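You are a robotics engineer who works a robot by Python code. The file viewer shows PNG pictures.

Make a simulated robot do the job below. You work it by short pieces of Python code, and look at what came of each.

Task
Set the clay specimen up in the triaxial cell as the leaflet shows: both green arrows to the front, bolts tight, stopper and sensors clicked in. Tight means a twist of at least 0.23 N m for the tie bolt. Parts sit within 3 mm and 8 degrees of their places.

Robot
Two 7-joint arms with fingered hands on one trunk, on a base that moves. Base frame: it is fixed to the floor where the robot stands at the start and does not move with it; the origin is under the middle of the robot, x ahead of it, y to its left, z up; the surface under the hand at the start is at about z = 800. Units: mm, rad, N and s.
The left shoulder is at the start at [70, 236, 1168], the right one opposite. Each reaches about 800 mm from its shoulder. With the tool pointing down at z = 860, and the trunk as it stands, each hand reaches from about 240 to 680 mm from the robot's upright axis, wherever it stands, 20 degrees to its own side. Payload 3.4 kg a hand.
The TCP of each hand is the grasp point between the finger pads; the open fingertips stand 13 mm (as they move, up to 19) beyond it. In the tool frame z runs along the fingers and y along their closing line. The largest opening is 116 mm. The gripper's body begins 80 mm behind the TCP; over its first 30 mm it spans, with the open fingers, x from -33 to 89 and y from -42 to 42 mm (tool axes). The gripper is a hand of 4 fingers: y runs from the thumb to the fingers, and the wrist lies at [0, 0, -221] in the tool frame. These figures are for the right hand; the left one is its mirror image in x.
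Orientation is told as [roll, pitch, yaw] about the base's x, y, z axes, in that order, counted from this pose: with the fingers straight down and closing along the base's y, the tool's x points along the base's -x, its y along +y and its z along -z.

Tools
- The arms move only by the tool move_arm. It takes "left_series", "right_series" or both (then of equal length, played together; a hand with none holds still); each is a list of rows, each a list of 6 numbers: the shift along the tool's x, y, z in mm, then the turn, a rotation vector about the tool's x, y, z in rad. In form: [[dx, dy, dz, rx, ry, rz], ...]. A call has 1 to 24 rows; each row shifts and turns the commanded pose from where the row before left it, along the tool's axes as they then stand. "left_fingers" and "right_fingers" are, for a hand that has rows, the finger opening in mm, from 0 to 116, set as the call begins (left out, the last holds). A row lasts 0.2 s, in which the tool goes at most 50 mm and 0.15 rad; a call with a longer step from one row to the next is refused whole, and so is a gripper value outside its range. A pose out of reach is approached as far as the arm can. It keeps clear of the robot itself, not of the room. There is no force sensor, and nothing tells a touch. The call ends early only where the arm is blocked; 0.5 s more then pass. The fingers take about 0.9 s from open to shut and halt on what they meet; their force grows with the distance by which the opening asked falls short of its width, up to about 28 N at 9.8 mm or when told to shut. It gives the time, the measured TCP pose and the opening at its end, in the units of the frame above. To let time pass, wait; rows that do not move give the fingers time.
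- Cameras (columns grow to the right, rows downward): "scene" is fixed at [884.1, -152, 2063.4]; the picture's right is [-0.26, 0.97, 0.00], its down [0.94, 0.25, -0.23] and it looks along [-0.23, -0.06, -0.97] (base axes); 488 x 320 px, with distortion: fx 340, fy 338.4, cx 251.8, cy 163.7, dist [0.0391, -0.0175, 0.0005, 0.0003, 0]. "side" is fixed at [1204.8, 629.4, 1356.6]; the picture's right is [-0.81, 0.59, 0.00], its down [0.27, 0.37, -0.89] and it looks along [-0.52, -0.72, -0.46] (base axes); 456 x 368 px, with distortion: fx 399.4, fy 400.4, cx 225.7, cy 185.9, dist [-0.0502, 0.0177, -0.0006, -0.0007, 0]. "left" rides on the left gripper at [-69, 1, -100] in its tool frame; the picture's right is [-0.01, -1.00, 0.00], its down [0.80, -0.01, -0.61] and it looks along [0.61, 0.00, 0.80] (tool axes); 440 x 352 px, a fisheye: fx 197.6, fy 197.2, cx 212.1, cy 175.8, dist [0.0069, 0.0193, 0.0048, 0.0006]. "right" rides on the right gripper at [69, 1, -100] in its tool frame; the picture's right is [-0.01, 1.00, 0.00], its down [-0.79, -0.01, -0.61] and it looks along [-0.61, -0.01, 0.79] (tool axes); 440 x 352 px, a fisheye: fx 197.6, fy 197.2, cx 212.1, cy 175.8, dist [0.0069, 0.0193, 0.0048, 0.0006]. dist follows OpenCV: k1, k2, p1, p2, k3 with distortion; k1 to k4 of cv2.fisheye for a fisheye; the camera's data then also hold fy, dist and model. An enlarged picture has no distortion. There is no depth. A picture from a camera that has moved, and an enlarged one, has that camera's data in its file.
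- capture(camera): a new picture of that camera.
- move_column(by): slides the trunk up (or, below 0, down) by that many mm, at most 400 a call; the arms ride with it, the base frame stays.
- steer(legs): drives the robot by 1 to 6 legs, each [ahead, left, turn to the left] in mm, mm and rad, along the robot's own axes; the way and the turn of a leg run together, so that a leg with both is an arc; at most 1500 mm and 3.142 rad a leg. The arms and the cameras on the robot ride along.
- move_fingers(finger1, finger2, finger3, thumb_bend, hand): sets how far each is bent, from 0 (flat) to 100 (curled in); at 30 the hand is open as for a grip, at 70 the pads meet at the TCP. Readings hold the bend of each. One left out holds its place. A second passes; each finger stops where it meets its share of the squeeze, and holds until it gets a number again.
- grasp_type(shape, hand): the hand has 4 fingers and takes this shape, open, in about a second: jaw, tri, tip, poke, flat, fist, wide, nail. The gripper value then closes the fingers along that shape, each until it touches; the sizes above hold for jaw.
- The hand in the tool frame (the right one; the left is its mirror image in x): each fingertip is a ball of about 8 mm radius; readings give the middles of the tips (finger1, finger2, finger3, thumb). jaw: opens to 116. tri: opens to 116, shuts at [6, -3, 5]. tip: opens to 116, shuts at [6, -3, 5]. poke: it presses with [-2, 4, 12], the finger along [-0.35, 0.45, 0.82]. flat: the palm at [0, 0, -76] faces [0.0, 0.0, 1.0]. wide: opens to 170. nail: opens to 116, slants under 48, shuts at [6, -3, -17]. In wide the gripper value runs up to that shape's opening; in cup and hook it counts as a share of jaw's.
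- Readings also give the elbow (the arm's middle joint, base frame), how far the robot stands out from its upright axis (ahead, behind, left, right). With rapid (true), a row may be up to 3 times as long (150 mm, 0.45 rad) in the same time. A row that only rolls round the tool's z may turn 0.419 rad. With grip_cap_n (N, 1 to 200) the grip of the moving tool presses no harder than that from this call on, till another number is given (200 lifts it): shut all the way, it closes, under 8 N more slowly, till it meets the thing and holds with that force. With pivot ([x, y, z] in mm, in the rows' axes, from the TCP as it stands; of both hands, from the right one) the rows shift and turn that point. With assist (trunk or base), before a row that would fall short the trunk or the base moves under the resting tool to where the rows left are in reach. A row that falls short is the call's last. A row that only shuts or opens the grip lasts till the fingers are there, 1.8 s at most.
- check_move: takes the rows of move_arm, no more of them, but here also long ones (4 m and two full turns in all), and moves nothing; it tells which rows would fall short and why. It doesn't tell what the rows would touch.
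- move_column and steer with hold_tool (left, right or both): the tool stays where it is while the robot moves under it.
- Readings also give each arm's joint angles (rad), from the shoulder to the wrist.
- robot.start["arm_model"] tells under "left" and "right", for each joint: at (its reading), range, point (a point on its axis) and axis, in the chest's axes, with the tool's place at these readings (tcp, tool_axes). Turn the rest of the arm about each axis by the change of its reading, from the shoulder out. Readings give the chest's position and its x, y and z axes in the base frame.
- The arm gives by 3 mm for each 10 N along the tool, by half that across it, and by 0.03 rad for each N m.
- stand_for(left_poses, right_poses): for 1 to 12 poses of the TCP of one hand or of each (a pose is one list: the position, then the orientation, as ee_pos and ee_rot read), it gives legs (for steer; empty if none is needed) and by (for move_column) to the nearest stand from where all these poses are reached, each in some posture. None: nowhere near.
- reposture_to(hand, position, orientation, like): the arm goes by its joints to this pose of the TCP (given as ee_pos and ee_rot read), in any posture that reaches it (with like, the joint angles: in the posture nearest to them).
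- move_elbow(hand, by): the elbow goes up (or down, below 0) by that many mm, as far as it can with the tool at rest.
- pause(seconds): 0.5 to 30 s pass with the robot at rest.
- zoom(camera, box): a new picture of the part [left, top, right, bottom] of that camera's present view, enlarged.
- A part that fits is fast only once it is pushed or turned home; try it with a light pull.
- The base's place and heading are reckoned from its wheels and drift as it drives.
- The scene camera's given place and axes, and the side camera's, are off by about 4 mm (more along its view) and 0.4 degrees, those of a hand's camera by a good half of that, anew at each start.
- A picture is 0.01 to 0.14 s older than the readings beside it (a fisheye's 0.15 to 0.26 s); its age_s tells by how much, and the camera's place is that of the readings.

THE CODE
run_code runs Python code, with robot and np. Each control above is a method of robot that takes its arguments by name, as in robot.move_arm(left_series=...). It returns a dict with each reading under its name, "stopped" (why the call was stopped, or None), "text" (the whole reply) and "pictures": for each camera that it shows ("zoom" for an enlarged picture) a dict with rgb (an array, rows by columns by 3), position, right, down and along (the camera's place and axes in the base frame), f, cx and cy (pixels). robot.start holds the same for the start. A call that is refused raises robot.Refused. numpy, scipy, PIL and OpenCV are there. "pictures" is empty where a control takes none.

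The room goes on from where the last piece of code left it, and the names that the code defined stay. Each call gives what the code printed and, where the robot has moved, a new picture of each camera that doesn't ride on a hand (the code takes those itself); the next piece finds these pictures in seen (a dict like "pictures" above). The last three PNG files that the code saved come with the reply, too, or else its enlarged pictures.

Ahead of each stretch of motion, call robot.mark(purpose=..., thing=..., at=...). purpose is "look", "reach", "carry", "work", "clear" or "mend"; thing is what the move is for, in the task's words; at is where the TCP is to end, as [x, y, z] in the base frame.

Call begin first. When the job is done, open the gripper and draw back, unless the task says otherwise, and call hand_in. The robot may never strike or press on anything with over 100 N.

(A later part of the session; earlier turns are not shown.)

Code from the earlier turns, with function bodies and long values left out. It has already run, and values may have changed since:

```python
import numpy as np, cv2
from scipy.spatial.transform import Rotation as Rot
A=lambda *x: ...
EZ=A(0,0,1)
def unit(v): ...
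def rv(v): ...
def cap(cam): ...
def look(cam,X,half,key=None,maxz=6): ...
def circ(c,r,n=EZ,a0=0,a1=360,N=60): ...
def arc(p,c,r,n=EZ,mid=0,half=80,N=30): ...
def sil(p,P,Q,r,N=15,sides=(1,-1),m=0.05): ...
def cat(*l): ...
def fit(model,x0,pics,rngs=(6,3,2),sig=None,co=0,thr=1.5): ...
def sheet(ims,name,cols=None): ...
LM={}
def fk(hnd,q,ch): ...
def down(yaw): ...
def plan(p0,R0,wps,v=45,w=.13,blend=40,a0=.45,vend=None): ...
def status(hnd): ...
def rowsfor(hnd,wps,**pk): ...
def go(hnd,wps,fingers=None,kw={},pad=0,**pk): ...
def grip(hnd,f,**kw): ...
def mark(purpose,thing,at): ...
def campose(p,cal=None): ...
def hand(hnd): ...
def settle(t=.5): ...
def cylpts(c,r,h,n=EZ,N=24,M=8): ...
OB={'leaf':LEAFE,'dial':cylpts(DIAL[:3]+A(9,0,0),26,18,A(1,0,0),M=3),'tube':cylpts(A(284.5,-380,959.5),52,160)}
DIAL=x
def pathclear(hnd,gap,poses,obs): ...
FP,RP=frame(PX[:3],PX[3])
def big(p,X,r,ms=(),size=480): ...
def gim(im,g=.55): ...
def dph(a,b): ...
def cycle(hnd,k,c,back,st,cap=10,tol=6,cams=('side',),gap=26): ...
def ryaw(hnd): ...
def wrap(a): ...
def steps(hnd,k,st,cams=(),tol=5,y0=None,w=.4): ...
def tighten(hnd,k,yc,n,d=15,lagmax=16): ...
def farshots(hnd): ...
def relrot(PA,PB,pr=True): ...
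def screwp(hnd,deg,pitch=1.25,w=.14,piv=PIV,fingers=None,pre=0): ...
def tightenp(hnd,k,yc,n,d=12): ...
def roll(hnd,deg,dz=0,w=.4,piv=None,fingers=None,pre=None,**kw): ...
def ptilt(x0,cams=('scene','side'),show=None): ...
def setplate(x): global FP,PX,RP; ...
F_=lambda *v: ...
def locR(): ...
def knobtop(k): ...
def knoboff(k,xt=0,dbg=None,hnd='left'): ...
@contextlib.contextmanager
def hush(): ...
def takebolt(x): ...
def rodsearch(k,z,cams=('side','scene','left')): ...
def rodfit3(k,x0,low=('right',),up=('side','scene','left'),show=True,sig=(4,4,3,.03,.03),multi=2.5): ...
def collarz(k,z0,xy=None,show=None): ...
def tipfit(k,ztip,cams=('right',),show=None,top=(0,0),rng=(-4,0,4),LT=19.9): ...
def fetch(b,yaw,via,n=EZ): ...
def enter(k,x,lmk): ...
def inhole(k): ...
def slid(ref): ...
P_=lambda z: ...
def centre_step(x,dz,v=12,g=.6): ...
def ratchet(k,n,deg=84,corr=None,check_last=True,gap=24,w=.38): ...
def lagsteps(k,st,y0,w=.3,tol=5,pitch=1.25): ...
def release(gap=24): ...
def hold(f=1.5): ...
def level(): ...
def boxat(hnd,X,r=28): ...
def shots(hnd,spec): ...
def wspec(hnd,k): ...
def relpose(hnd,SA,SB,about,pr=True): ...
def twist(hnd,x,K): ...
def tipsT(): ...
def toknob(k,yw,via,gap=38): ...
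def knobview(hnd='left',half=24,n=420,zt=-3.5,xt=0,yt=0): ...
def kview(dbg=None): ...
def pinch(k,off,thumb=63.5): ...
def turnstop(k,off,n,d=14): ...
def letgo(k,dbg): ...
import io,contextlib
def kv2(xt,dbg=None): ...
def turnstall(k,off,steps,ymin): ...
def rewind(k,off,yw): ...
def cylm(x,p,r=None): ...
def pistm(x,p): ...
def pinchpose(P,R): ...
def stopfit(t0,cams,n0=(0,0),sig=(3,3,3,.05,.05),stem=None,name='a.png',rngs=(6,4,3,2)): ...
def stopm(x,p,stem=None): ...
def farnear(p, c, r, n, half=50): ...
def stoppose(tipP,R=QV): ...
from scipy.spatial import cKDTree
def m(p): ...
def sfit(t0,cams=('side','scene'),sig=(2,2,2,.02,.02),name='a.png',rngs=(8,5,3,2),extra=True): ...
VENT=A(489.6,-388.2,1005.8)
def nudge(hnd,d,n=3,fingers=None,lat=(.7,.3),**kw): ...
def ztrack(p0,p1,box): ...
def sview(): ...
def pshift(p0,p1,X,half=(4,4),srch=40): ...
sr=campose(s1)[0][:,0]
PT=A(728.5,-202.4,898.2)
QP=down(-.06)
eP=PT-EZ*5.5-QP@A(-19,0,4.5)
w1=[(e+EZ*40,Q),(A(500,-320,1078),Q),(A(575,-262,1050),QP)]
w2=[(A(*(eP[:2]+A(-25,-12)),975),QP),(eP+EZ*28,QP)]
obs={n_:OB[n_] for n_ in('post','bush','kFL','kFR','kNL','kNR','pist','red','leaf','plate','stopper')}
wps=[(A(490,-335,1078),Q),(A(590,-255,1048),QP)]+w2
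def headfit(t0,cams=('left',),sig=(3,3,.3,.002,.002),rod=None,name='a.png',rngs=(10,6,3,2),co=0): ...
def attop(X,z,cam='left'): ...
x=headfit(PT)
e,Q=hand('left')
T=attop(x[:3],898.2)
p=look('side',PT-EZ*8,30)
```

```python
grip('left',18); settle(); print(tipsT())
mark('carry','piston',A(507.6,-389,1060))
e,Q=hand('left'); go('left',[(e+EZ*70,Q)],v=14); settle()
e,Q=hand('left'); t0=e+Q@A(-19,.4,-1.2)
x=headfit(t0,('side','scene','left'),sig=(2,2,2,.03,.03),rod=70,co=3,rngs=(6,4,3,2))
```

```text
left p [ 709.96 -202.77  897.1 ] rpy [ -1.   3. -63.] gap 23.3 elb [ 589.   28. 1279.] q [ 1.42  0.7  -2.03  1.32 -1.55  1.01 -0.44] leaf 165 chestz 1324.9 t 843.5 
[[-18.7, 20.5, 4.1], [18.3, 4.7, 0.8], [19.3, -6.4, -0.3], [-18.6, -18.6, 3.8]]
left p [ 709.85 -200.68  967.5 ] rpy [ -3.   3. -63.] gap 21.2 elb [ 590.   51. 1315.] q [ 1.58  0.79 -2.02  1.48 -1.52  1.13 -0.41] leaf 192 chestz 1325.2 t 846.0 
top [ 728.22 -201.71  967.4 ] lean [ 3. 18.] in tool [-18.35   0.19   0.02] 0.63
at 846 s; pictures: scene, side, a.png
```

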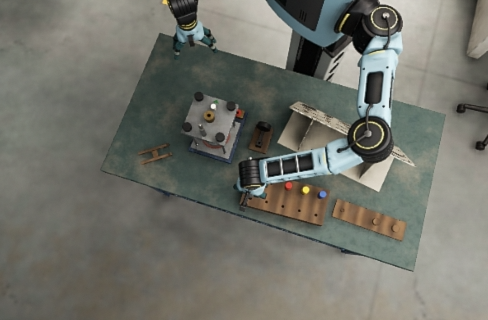

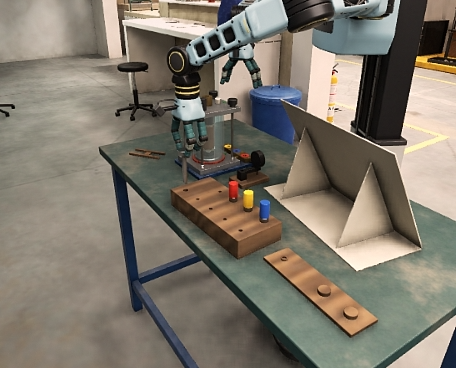

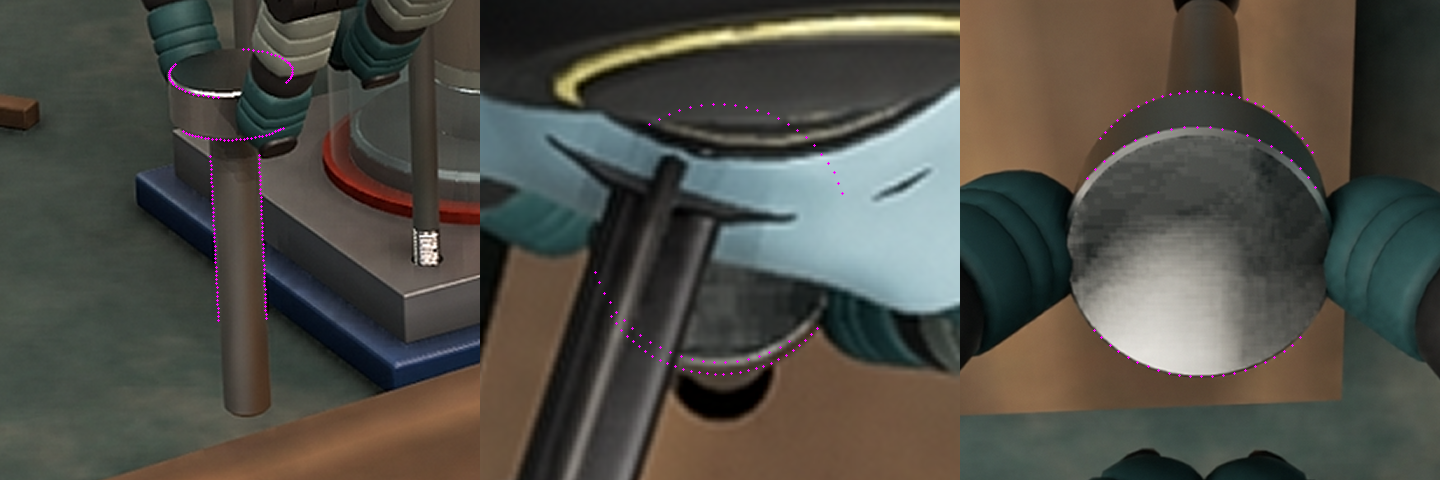

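```python
def pistm(x,p,L,zmin=None):
    t=x[:3]; n=unit(A(x[3],x[4],1)); Lv=L-2 if zmin is None else min(L-2,PV0[2]-zmin-3)
    if p['cam']=='left': return cat(*farnear(p,t-n*.9,15,n,55),arc(p,t-n*11.6,15,n,half=45),*([sil(p,t-n*58,t-n*Lv,5.95,N=20)] if Lv>64 else []))
    if p['cam']=='scene': return cat(arc(p,t-n*11.6,15,n,half=45),sil(p,t-n*70,t-n*Lv,5.95,N=10))
    return cat(arc(p,t-n*11.6,15,n,half=40),sil(p,t-n*22,t-n*Lv,5.95,N=44),*([arc(p,t-n*L,5.5,n,half=60,N=12)] if zmin is None else []))
def pfit(x0,cams=('side','left'),L=None,sig=(2,2,2,.02,.02),zmin=None,extra=(),rngs=(6,4,3,2),co=3):
    global PV0; PV0=np.array(x0[:3]); t0=PV0
    ps=[look(c,t0-EZ*(55 if c=='side' else 35),62 if c=='side' else 42) for c in cams]
    if L is None:
        x,i=fit(lambda x,p:pistm(x,p,x[5]),[*x0[:5],95],ps,sig=[*sig,4],co=co,rngs=rngs); L=x[5]
    else: x,i=fit(lambda x,p:pistm(x,p,L,zmin),x0[:5],ps,sig=sig,co=co,rngs=rngs)
    e,Q=hand('left'); n=unit(A(x[3],x[4],1))
    print('top',x[:3].round(2),'tip',(x[:3]-n*L).round(2),'lean',(x[3:5]*1e3).round(0),'L %.1f'%L,'in tool',((x[:3]-e)@Q).round(2),(n@Q*1e3).round(0)[:2],i['inl'])
    sheet([big(p,x[:3]-EZ*(55 if p['cam']=='side' else 35),62 if p['cam']=='side' else 42,[pistm(x,p,L,zmin),*extra],640) for p in ps],'a.png',3); return x,ps
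x,ps=pfit(x)
```

```text
Traceback (most recent call last):
  File "code238", line 15, in <module>
    x,ps=pfit(x)
         ~~~~^^^
  File "code238", line 10, in pfit
    x,i=fit(lambda x,p:pistm(x,p,x[5]),[*x0[:5],95],ps,sig=[*sig,4],co=co,rngs=rngs); L=x[5]
        ~~~^^^^^^^^^^^^^^^^^^^^^^^^^^^^^^^^^^^^^^^^^^^^^^^^^^^^^^^^^^^^^^^^^^^^^^^^^
ValueError: operands could not be broadcast together with shapes (76,2) (114,2)
at 846 s; pictures: 2898_zoom.png, 2899_zoom.png
```

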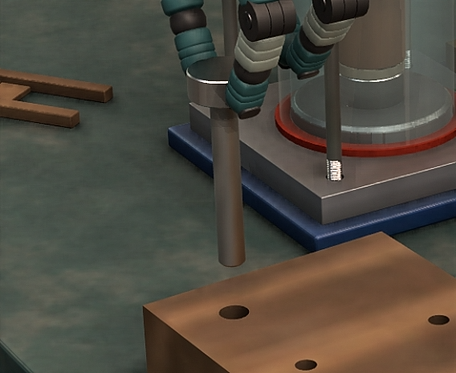

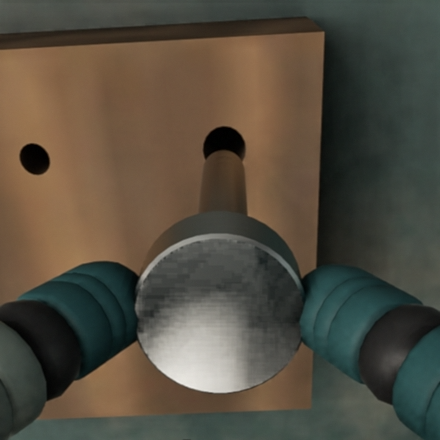

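```python
def farnear(p,c,r,n,half=50,hnd='left'):
    Q=hand(hnd)[1]; a=unit(Q[:,0]-n*(Q[:,0]@n)); b=np.cross(n,a); th=np.radians(np.r_[np.linspace(-half,half,20),180+np.linspace(-half,half,20)])
    P=c+r*(np.outer(np.cos(th),a)+np.outer(np.sin(th),b)); T=-np.outer(np.sin(th),a)+np.outer(np.cos(th),b); return [(P,T)]
print(circ(A(0,0,0),5)[1][:2], circ(A(0,0,0),5)[0][:2])
def pistm(x,p,L,zmin=None):
    t=x[:3]; n=unit(A(x[3],x[4],1)); Lv=92 if zmin is None else min(92,PV0[2]-zmin-3)
    if p['cam']=='left': return cat(*farnear(p,t-n*.9,15,n,55),arc(p,t-n*11.6,15,n,half=45),*([sil(p,t-n*58,t-n*Lv,5.95,N=20)] if Lv>64 else []))
    if p['cam']=='scene': return cat(arc(p,t-n*11.6,15,n,half=45),sil(p,t-n*70,t-n*Lv,5.95,N=10))
    return cat(arc(p,t-n*11.6,15,n,half=40),sil(p,t-n*22,t-n*Lv,5.95,N=44),*([arc(p,t-n*L,5.5,n,half=60,N=12)] if zmin is None else []))
x,ps=pfit(x)
```

```text
[[-0.05  1.    0.  ]
 [-0.16  0.99  0.  ]] [[4.99 0.26 0.  ]
 [4.94 0.78 0.  ]]
top [ 728.17 -201.66  967.53] tip [ 728.36 -202.2   875.6 ] lean [-2.  6.] L 91.9 in tool [-18.29   0.23  -0.11] [6. 4.] 0.95
at 846 s; pictures: a.png
```

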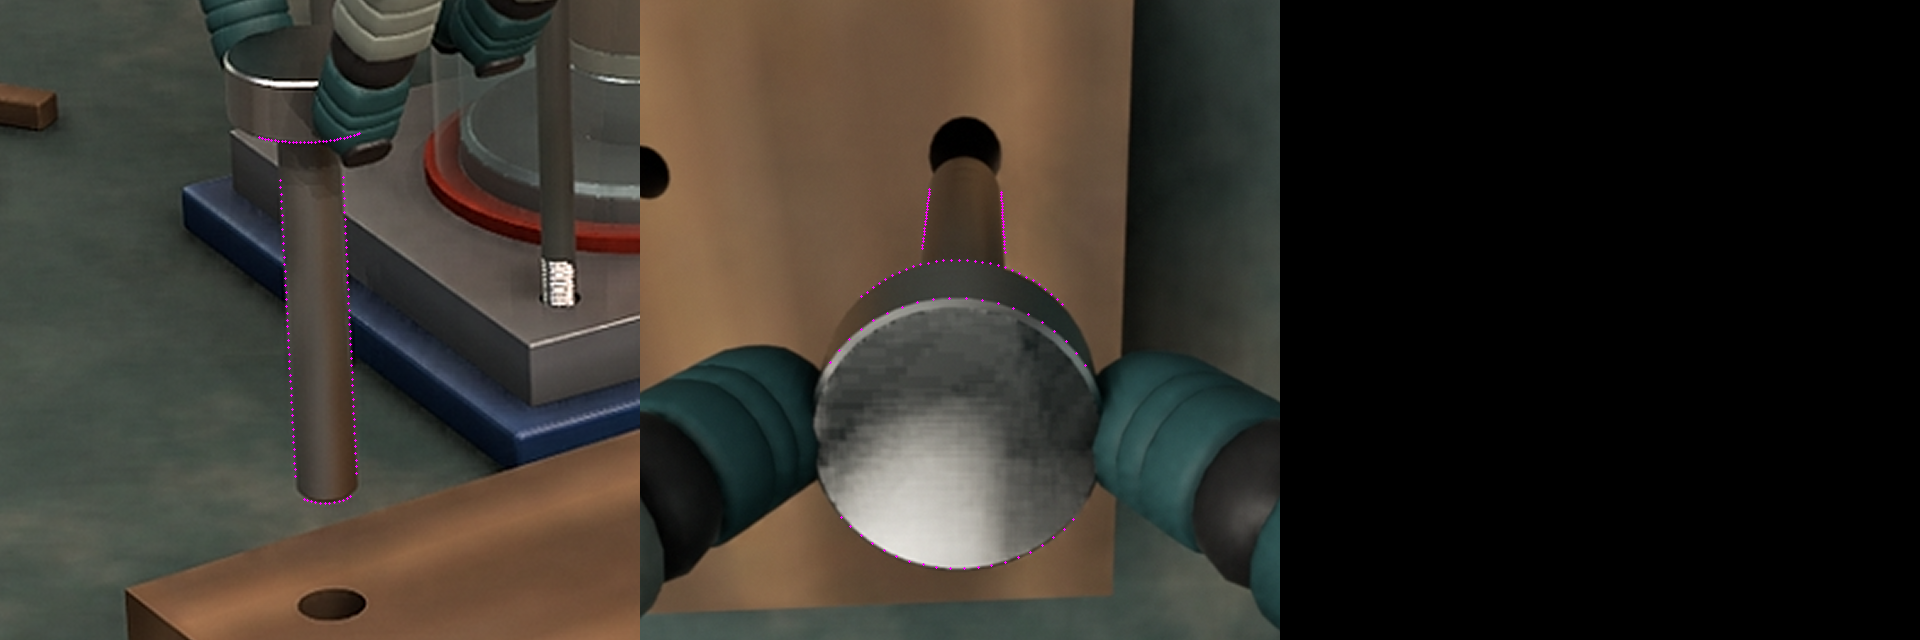

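```python
PL=91.9; pT=A(-18.3,.23,-.1); pN=A(6e-3,4e-3,-1)
ps=[look(c,LM['bush'],25) for c in('side','scene')]
bm=lambda x,p:cat(circ(x[:3],x[3]),circ(x[:3],x[4],N=40))
b,i=fit(bm,[*LM['bush'],16,6.2],ps,sig=(2,2,1,.5,.5),co=0,rngs=(5,3,2)); print('bush',b,i); BUSH=b[:3].copy()
ims=[big(p,BUSH,22,[bm(b,p)]) for p in ps]
PP=FP(58.2,0,0)+A(.9,-.3,0)
ps=[look(c,PP+EZ*70,30) for c in('side','scene')]
ims+=[big(p,PP+EZ*70,30,[circ(PP+EZ*62,7.8),circ(PP+EZ*92,1)]) for p in ps]
sheet(ims,'a.png',4); print(PP)
e,Q=hand('left'); n=unit(Q@pN); QB=rv(np.cross(n,EZ))@Q
eB=BUSH+EZ*(PL+9)-QB@pT
wps=[(A(665,-232,1075),Q),(A(575,-300,1146),QB),(A(*eB[:2],1152),QB),(eB,QB)]
fine=plan(e,Q,wps,v=5,w=.05,blend=20); obs={n_:OB[n_] for n_ in('post','bush','kFL','kFR','kNL','kNR','red','leaf','plate','stopper')}
print({a:b[0] for a,b in pathclear('left',22,fine,obs).items()})
rod=np.array([p_+R_@(pT+A(0,0,d)) for p_,R_ in fine for d in range(0,93,4)])
print({n_:round(cKDTree(np.asarray(obs[n_])[:,:3]).query(rod)[0].min(),1) for n_ in obs})
print(robot.check_move(left_series=rowsfor('left',wps,v=28,blend=20))['text'])
```

```text
bush [ 527.25 -390.68 1033.77   15.93    6.22] {'inl': 0.96, 'med': 0.1, 'sd': array([0.06, 0.06, 0.06, 0.05, 0.06])}
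[ 585.65 -393.51 1005.85]
{'post': 48.1, 'bush': 87.7, 'kFL': 77.7, 'kFR': 104.7, 'kNL': 95.9, 'kNR': 96.0, 'red': 104.5, 'leaf': 172.6, 'plate': 183.7, 'stopper': 100.7}
{'post': np.float64(40.7), 'bush': np.float64(11.7), 'kFL': np.float64(26.3), 'kFR': np.float64(66.6), 'kNL': np.float64(65.3), 'kNR': np.float64(66.2), 'red': np.float64(126.7), 'leaf': np.float64(210.2), 'plate': np.float64(176.9), 'stopper': np.float64(35.3)}
every row is in reach
left fingertips at the last pose, as now bent (base frame): [[527.0, -371.0, 1129.0], [488.0, -383.0, 1134.0], [487.0, -396.0, 1134.0], [524.0, -412.0, 1130.0]]
at 846 s; pictures: scene, side, a.png
```

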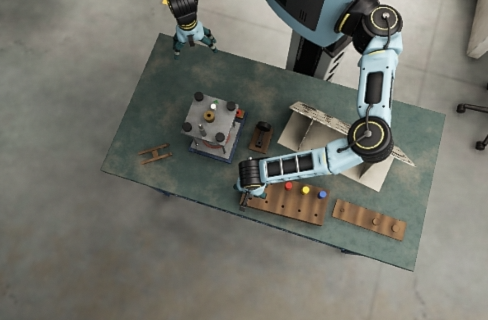

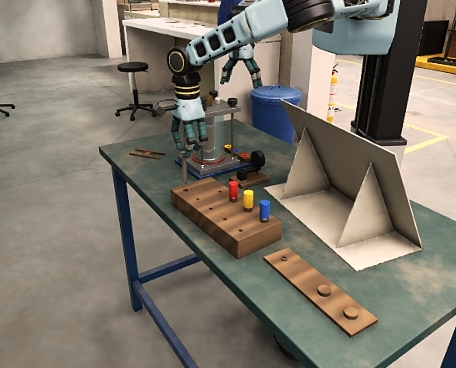

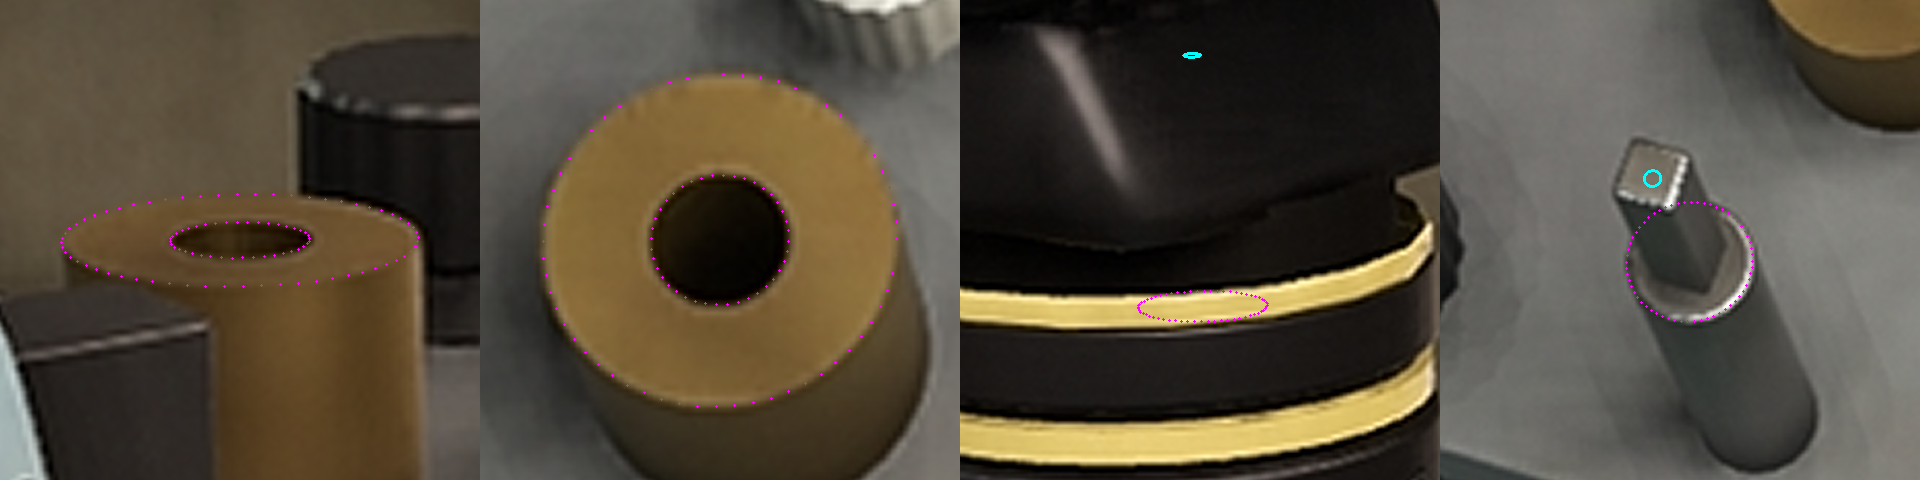

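```python
go('left',wps,v=28,blend=20); settle()
e,Q=hand('left'); n=unit(Q@pN)
x,ps=pfit(A(*(e+Q@pT),n[0],n[1]),('side','left','scene'),L=PL,extra=[circ(BUSH,6.22),circ(BUSH,15.93)])
n=unit(A(x[3],x[4],1)); print(x[:3]-n*PL-BUSH)
```

```text
Traceback (most recent call last):
  File "code241", line 1, in <module>
    go('left',wps,v=28,blend=20); settle()
    ~~^^^^^^^^^^^^^^^^^^^^^^^^^^
TypeError: 'numpy.ndarray' object is not callable
at 850 s; pictures: scene, side
```

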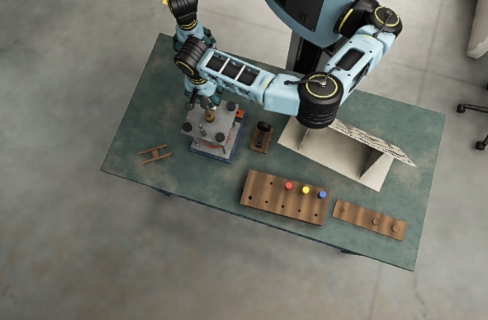

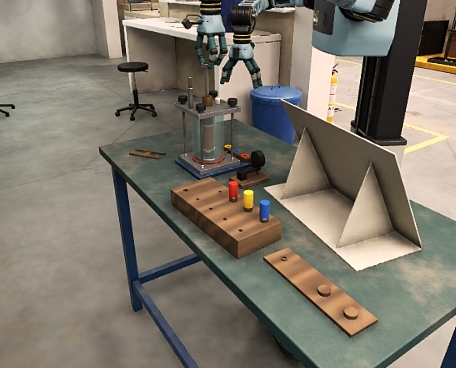

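```python
import types
def names(f,seen=None,d=0):
    out=set(f.__code__.co_names)
    for c in f.__code__.co_consts:
        if isinstance(c,types.CodeType): out|=set(c.co_names)
    return out
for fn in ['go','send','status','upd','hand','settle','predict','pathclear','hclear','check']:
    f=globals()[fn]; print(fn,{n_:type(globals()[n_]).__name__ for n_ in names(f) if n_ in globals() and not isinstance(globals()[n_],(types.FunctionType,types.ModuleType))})
```

```text
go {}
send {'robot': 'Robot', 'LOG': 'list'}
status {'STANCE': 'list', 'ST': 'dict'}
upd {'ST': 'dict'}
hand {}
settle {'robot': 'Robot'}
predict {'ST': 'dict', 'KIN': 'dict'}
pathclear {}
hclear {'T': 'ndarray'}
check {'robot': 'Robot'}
at 850 s; pictures: none, as the robot has not moved
```

```python
import traceback
try: status('left')
except Exception: print(traceback.format_exc())
for fn in ['status','send','go','hand']:
    print(fn,sorted(names(globals()[fn])))
print([n_ for n_ in ['rod','b','bm','PP','PL','pT','pN','fine','obs','n','QB','eB','PV0','T','BUSH','PT','QP','eP','XS','XF','sr','v','vl','m']])
for fn,f in list(globals().items()):
    if isinstance(f,types.FunctionType):
        u=names(f)&{'PP','PL','pT','pN','QB','eB','PV0','BUSH','PT','QP','eP','rod','bm','VENT','SR','sT','QV','eS','QS','GP','TOTA'}
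        if u: print(fn,u)
```

```text
Traceback (most recent call last):
  File "code243", line 2, in <module>
    try: status('left')
         ~~~~~~^^^^^^^^
  File "<string>", line 35, in status
  File "<string>", line 11, in fk
TypeError: 'numpy.ndarray' object is not callable

status ['A', 'R2rpy', 'ST', 'STANCE', 'armclear', 'fk', 'get', 'hand', 'np', 'print', 'round', 'stT', 'wchest']
send ['LOG', 'append', 'float', 'items', 'len', 'max', 'move_arm', 'print', 'range', 'robot', 'split', 'status', 'strip', 'upd', 'update', 'values']
go ['rowsfor', 'send']
hand ['shotkey', 'toolpose']
['rod', 'b', 'bm', 'PP', 'PL', 'pT', 'pN', 'fine', 'obs', 'n', 'QB', 'eB', 'PV0', 'T', 'BUSH', 'PT', 'QP', 'eP', 'XS', 'XF', 'sr', 'v', 'vl', 'm']
fk {'rod'}
pistm {'PV0'}
stopm {'SR'}
stoppose {'sT'}
sfit {'SR'}
sview {'VENT'}
pfit {'PV0'}
at 850 s; pictures: none, as the robot has not moved
```

```python
import dis
s=io.StringIO(); dis.dis(fk,file=s); t=s.getvalue().splitlines(); j=[i_ for i_,l in enumerate(t) if 'rod' in l][0]; print('\n'.join(t[j-2:j+22]))
def rod(a,t): return Rot.from_rotvec(np.asarray(a,float)/np.linalg.norm(a)*t).as_matrix()
settle(); status('left'); print(eB)
e,Q=hand('left'); n=unit(Q@pN)
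x,ps=pfit(A(*(e+Q@pT),n[0],n[1]),('side','left','scene'),L=PL,extra=[circ(BUSH,6.22),circ(BUSH,15.93)])
n=unit(A(x[3],x[4],1)); print(x[:3]-n*PL-BUSH)
```

```text
CALL                     1
              POP_TOP
              LOAD_GLOBAL              7 (rod + NULL)
              LOAD_FAST                3 (k)
              LOAD_CONST               3 ('W')
              BINARY_SUBSCR
              LOAD_FAST                8 (i)
              BINARY_SUBSCR
              LOAD_FAST_LOAD_FAST     24 (q, i)
              BINARY_SUBSCR
              LOAD_FAST                3 (k)
              LOAD_CONST               4 ('at')
              BINARY_SUBSCR
              LOAD_FAST                8 (i)
              BINARY_SUBSCR
              BINARY_OP               10 (-)
              CALL                     2
              STORE_FAST_LOAD_FAST   149 (Q, t)
              LOAD_FAST_LOAD_FAST     67 (R, k)
              LOAD_CONST               2 ('P')
              BINARY_SUBSCR
              LOAD_FAST                8 (i)
              BINARY_SUBSCR
              LOAD_FAST_LOAD_FAST    147 (Q, k)
left p [ 508.   -391.89 1134.3 ] rpy [  8.   3. -65.] gap 20.9 elb [ 561.  -92. 1396.] q [ 1.87  0.25 -1.8   1.59 -1.28  1.42  0.21] leaf 231 chestz 1323.0 t 850.8 
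[ 508.97 -389.75 1134.68]
top [ 526.07 -392.23 1133.19] tip [ 526.39 -391.53 1041.29] lean [-3. -8.] L 91.9 in tool [-18.3    0.17   0.33] [6. 0.] 0.8
[-0.86 -0.85  7.52]
at 851 s; pictures: scene, side, a.png
```

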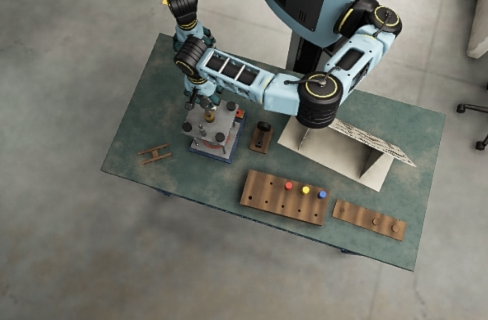

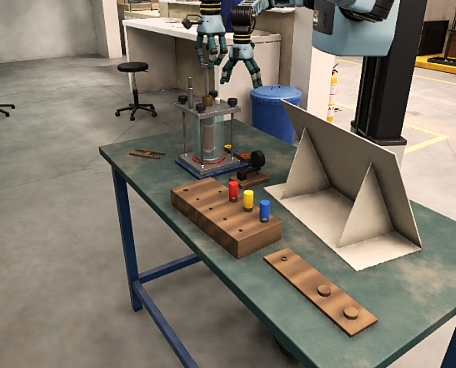

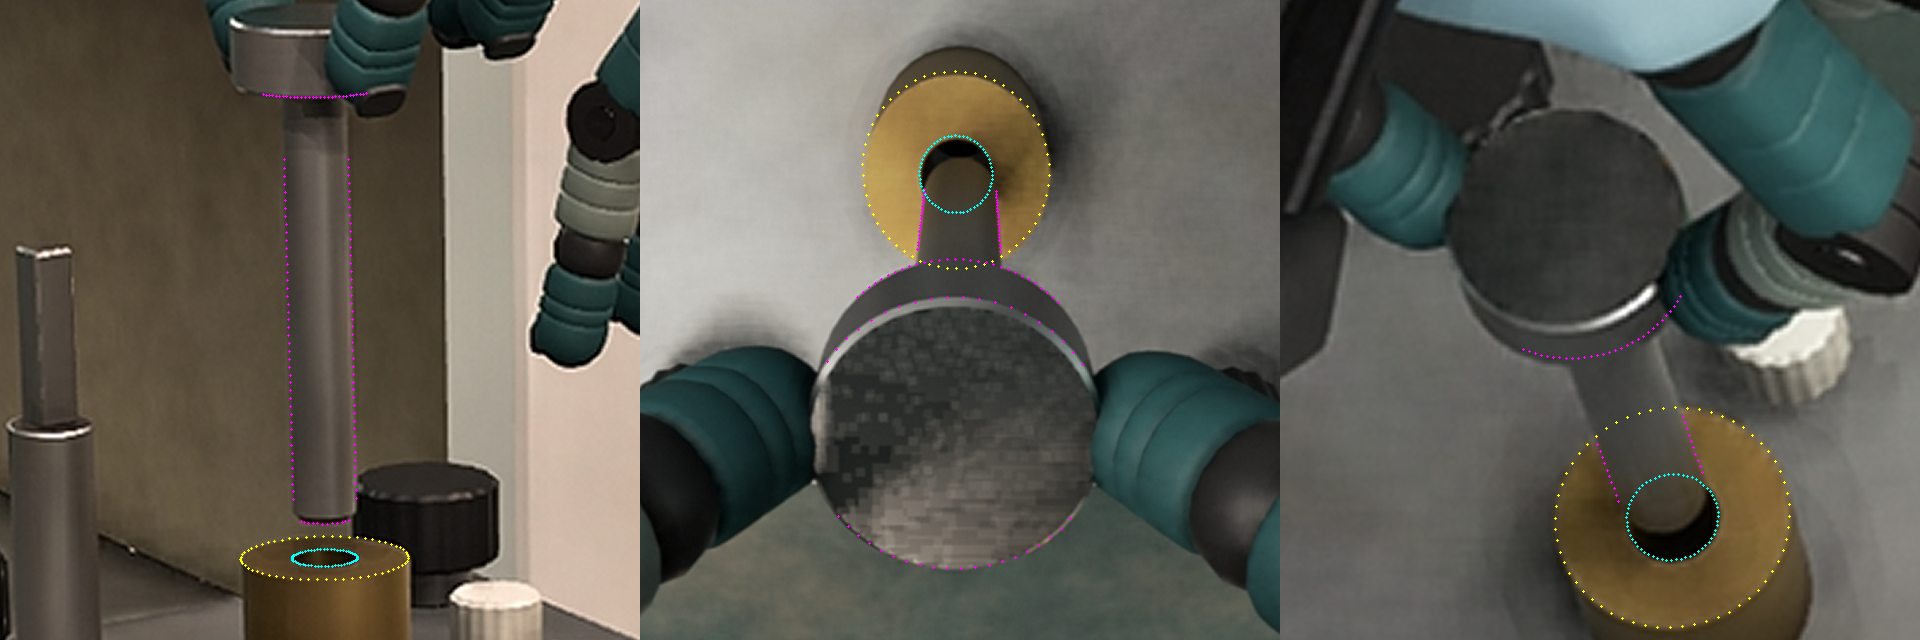

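```python
def pgo(x,tipP,v=4,nt=EZ,gain=1.):
    e,Q=hand('left'); n=unit(A(x[3],x[4],1)); Rr=rv(np.cross(n,nt)*gain); tip=x[:3]-n*PL
    go('left',[(tipP+Rr@(e-tip),Rr@Q)],v=v); settle()
def pmeas(cams=('side','left','scene'),zmin=None):
    e,Q=hand('left'); n=unit(Q@pN)
    x,ps=pfit(A(*(e+Q@pT),n[0],n[1]),cams,L=PL,zmin=zmin,extra=[circ(BUSH,6.22),circ(BUSH,15.93)])
    n=unit(A(x[3],x[4],1)); print('tip-bush',(x[:3]-n*PL-BUSH).round(2),'axis at bush',(x[:3]+n*(BUSH[2]-x[2])-BUSH)[:2].round(2)); return x
pgo(x,BUSH+EZ*2.3); x=pmeas()
```

```text
left p [ 509.97 -387.18 1128.1 ] rpy [ -2.   8. -64.] gap 20.9 elb [ 563.  -88. 1393.] q [ 1.86  0.27 -1.81  1.61 -1.29  1.4   0.2 ] leaf 231 chestz 1323.0 t 852.6 
top [ 528.08 -389.06 1128.08] tip [ 527.82 -389.37 1036.18] lean [3. 3.] L 91.9 in tool [-18.34   0.15   0.12] [6. 1.] 0.81
tip-bush [0.57 1.32 2.42] axis at bush [0.57 1.31]
at 853 s; pictures: scene, side, a.png
```

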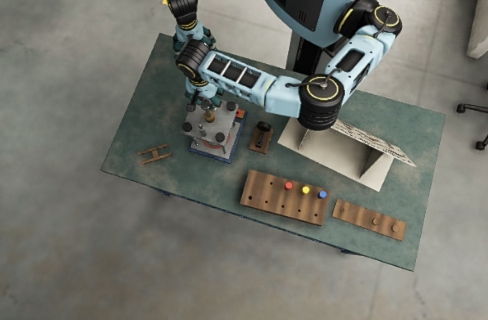

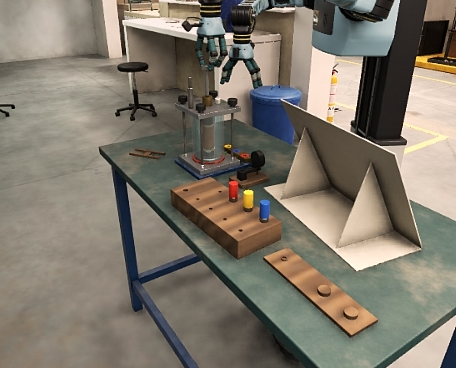

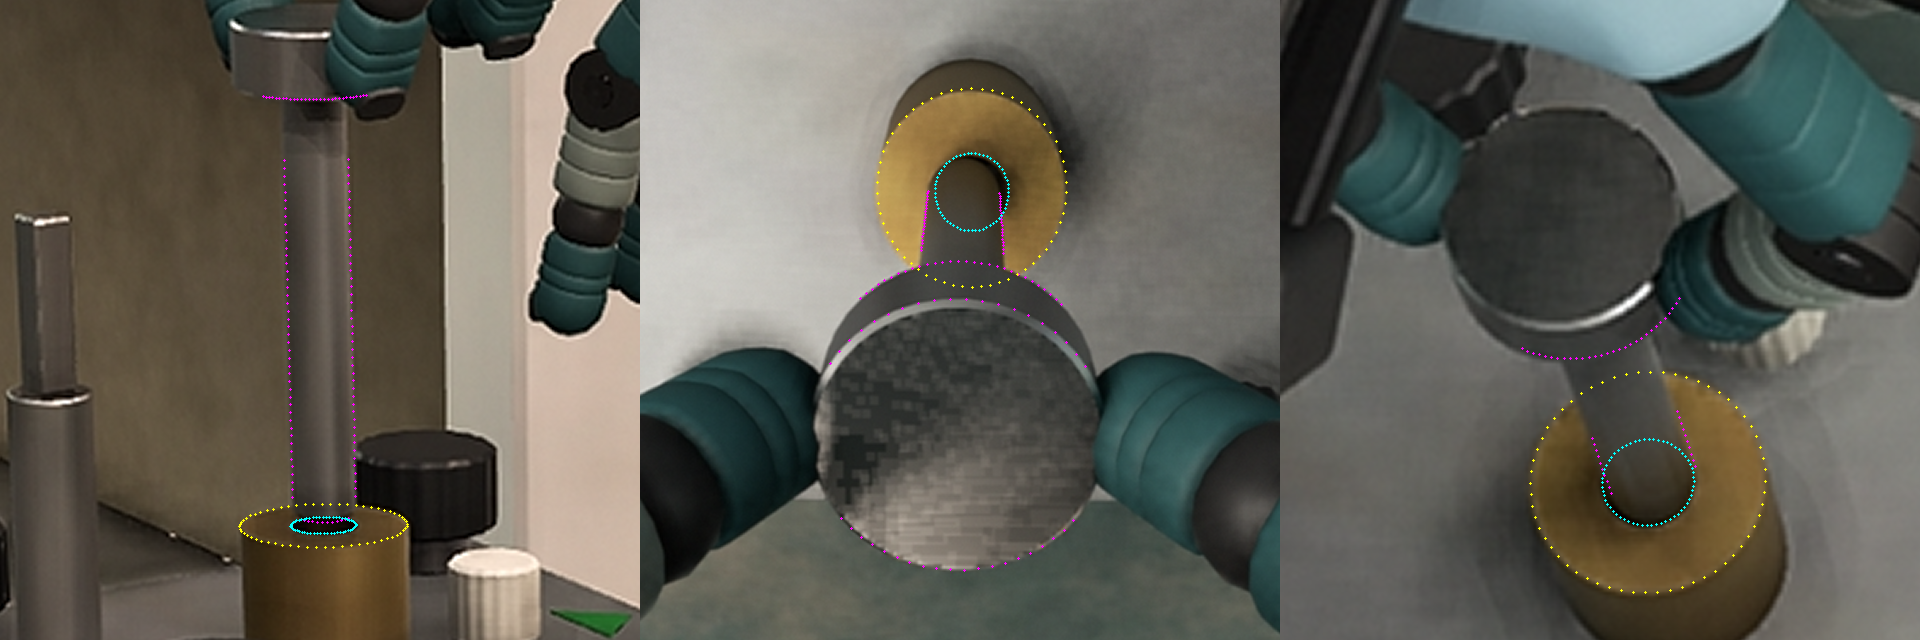

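```python
nudge('left',A(-.3,-.55,-1.0),1,lat=(1,)); x=pmeas()
```

```text
left p [ 509.29 -389.88 1127.6 ] rpy [ -2.   8. -64.] gap 20.9 elb [ 563.  -89. 1393.] q [ 1.86  0.26 -1.81  1.61 -1.29  1.4   0.21] leaf 230 chestz 1323.0 t 853.7 
top [ 527.47 -390.54 1127.06] tip [ 526.53 -390.79 1035.16] lean [10.  3.] L 91.9 in tool [-18.59   0.22  -0.59] [-1.  1.] 0.82
tip-bush [-0.72 -0.11  1.39] axis at bush [-0.73 -0.11]
at 854 s; pictures: scene, side, a.png
```

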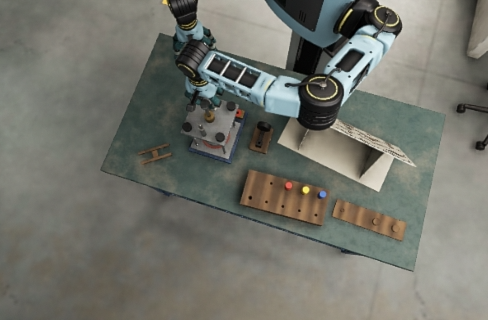

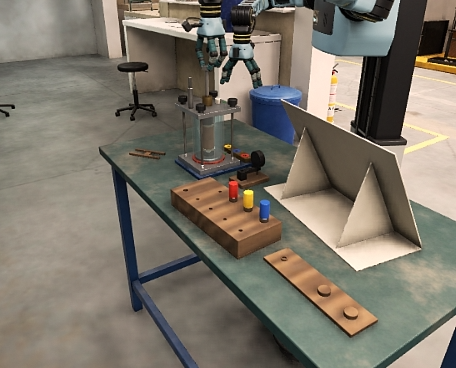

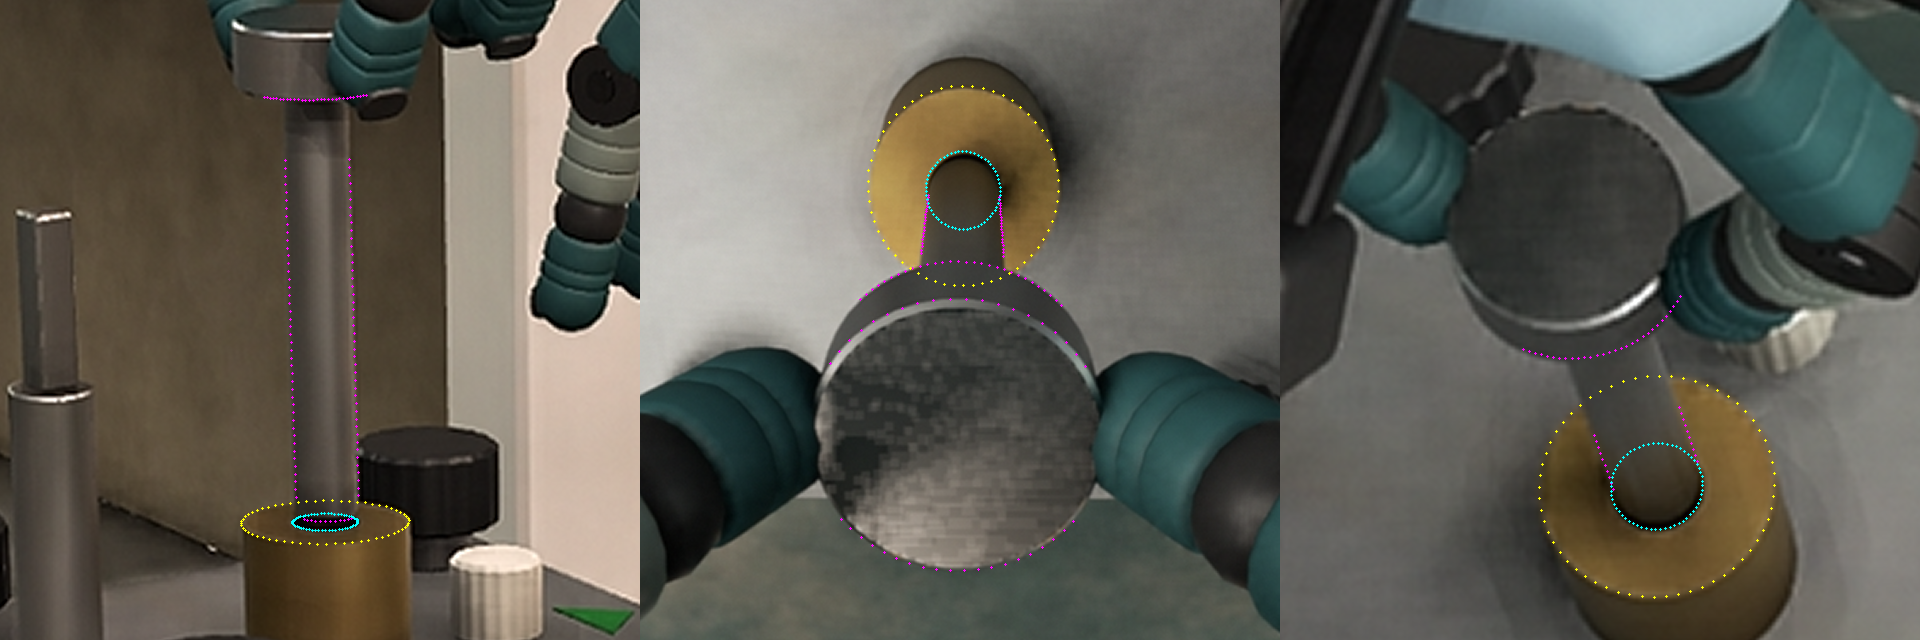

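```python
mark('work','piston',hand('left')[0]-EZ*60)
z0=x[2]; nudge('left',A(0.1,0,-8),4); x=pmeas(('side','left'),zmin=BUSH[2]); print(x[2]-z0)
```

```text
left p [ 509.89 -390.18 1120.  ] rpy [ -2.  10. -64.] gap 20.9 elb [ 564.  -90. 1390.] q [ 1.84  0.27 -1.82  1.61 -1.3   1.39  0.21] leaf 229 chestz 1323.0 t 855.3 
top [ 527.86 -390.32 1119.42] tip [ 526.23 -390.88 1027.53] lean [18.  6.] L 91.9 in tool [-18.27   0.19   0.4 ] [-9.  5.] 0.88
tip-bush [-1.02 -0.19 -6.24] axis at bush [-0.91 -0.15]
-7.640531050266873
at 856 s; pictures: scene, side, a.png
```

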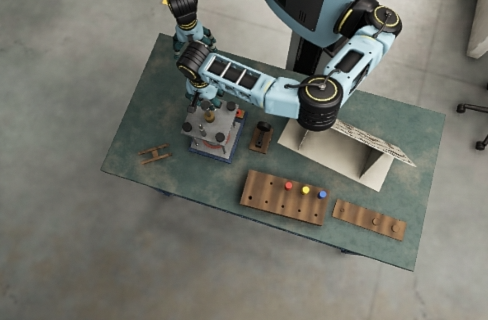

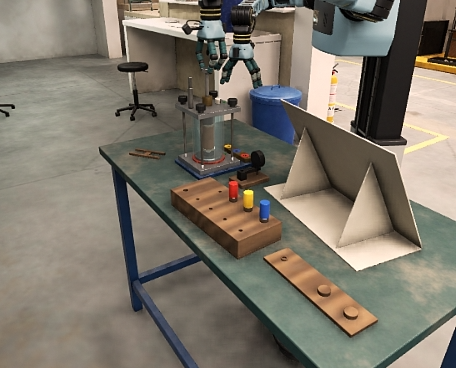

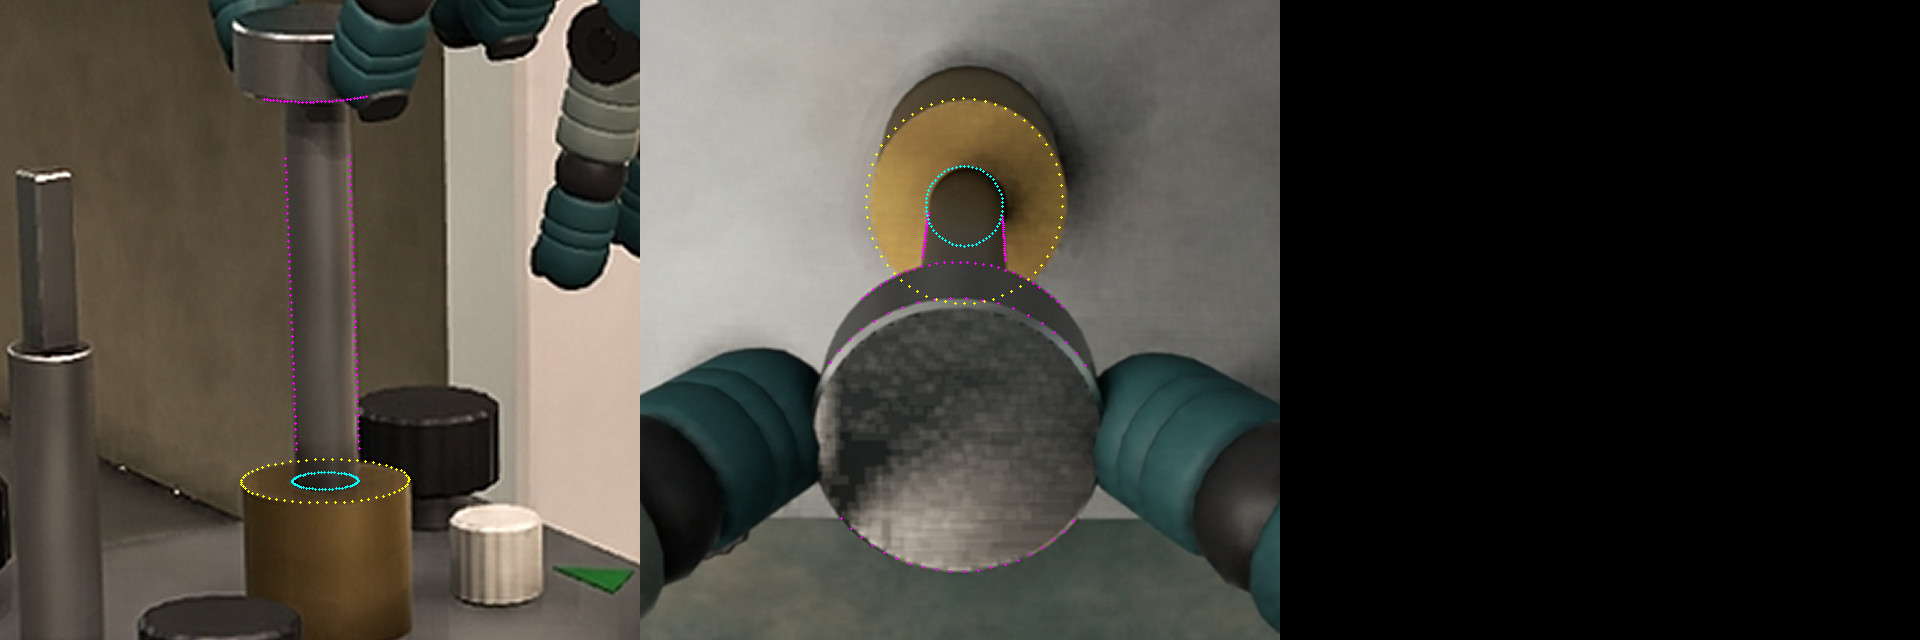

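```python
z0=x[2]; nudge('left',A(-.3,-.1,-49.7),7)
e,Q=hand('left'); x=headfit(e+Q@pT,('side','left','scene'),sig=(2,2,2,.002,.002),co=2,rngs=(6,4,3,2)); print(x[2]-z0,'tip z',x[2]-PL)
p=look('right',A(*BUSH[:2],975),40); gim(p['rgb'],.7).save('b.png')
```

```text
left p [ 509.18 -389.18 1069.7 ] rpy [ -2.  10. -64.] gap 21.0 elb [ 566.  -96. 1369.] q [ 1.78  0.25 -1.9   1.61 -1.36  1.29  0.22] leaf 219 chestz 1319.9 t 857.8 
top [ 527.45 -391.   1069.72] lean [ 5. -0.] in tool [-18.45  -0.54  -0.  ] 0.66
-49.70166156223195 tip z 977.8163238684482
at 858 s; pictures: scene, side, a.png, b.png
```

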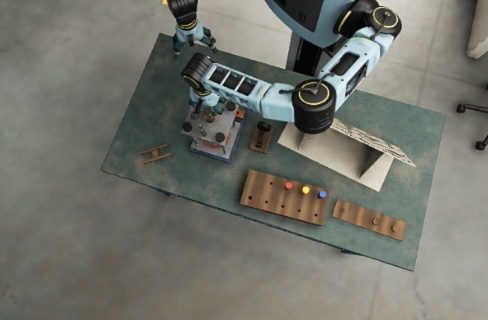

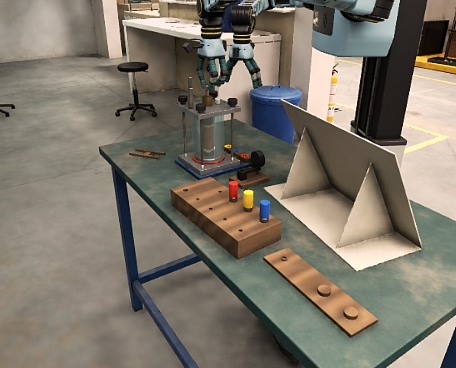

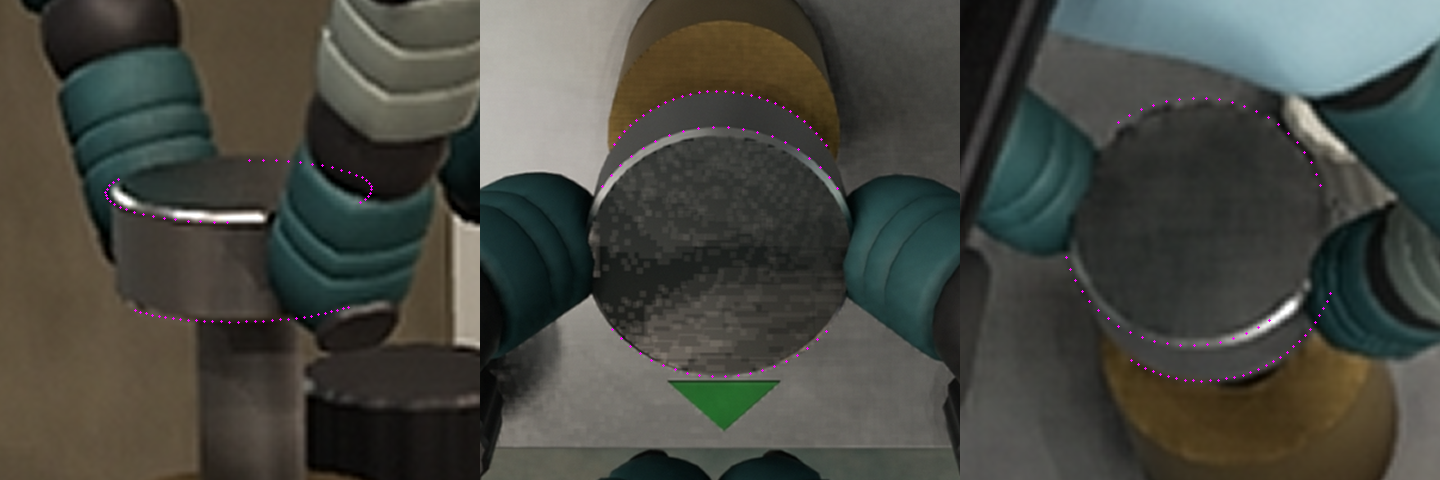

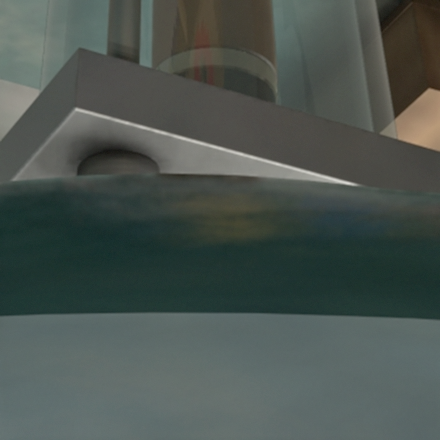

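```python
XH=x[:3]-EZ*3-sr*9
hv=lambda:look('side',XH,24)
h0=hv(); nudge('left',A(0,0,-3.6),3); h1=hv(); print(pshift(h0,h1,XH,half=(6,7)))
mark('clear','piston',hand('left')[0]+EZ*40)
grip('left',40); settle(); h2=hv(); print(pshift(h0,h2,XH,half=(6,7)))
x=headfit(x[:3]-EZ*3.3,('side','left','scene'),sig=(2,2,2,.002,.002),co=2,rngs=(6,4,3,2)); print('tip z',x[2]-PL)
```

```text
left p [ 508.38 -388.39 1066.9 ] rpy [ -2.   8. -64.] gap 21.0 elb [ 566.  -96. 1367.] q [ 1.78  0.24 -1.9   1.61 -1.36  1.28  0.22] leaf 218 chestz 1320.0 t 859.2 
(array([-0.37,  3.71]), 0.96)
left p [ 508.28 -388.29 1067.  ] rpy [ -2.   8. -64.] gap 39.5 elb [ 566.  -97. 1367.] q [ 1.78  0.24 -1.9   1.61 -1.36  1.28  0.22] leaf 218 chestz 1320.0 t 861.1 
(array([-0.39,  4.25]), 0.87)
top [ 526.96 -390.11 1065.65] lean [16. -1.] in tool [-18.52  -0.3    1.02] 0.68
tip z 973.7453439527889
at 862 s; pictures: scene, side, a.png
```

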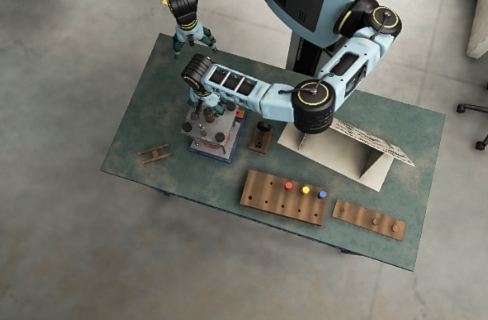

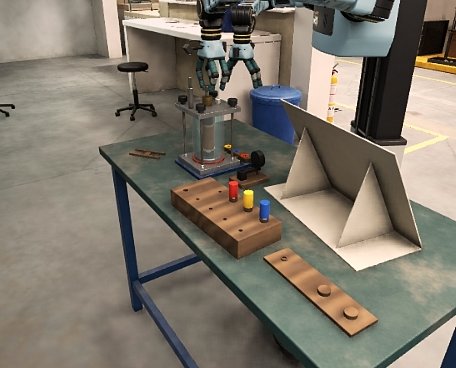

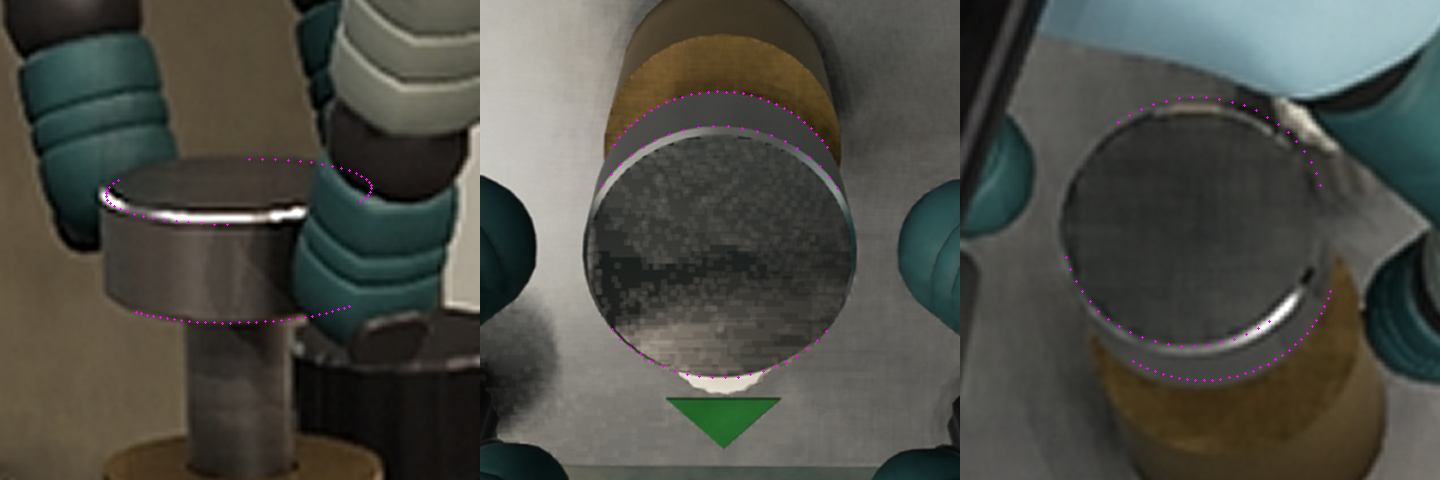

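```python
PIST=A(527.2,-390.5,1065.7); OB['pist']=np.r_[cylpts(PIST,15,12),cylpts(PIST-EZ*12,6,20)]
G0=A(490,-222,850)
GQ=[look(c,G0,62) for c in('side','scene','right')]
sheet([big(p,G0,62,[],660) for p in GQ],'a.png',3)
sheet([gim(np.asarray(big(p,G0,62,[],660)),.5) for p in GQ],'b.png',3)
print(DIAL)
```

```text
[ 460.92 -220.09  866.63   -0.06   25.27   18.16]
at 862 s; pictures: a.png, b.png
```

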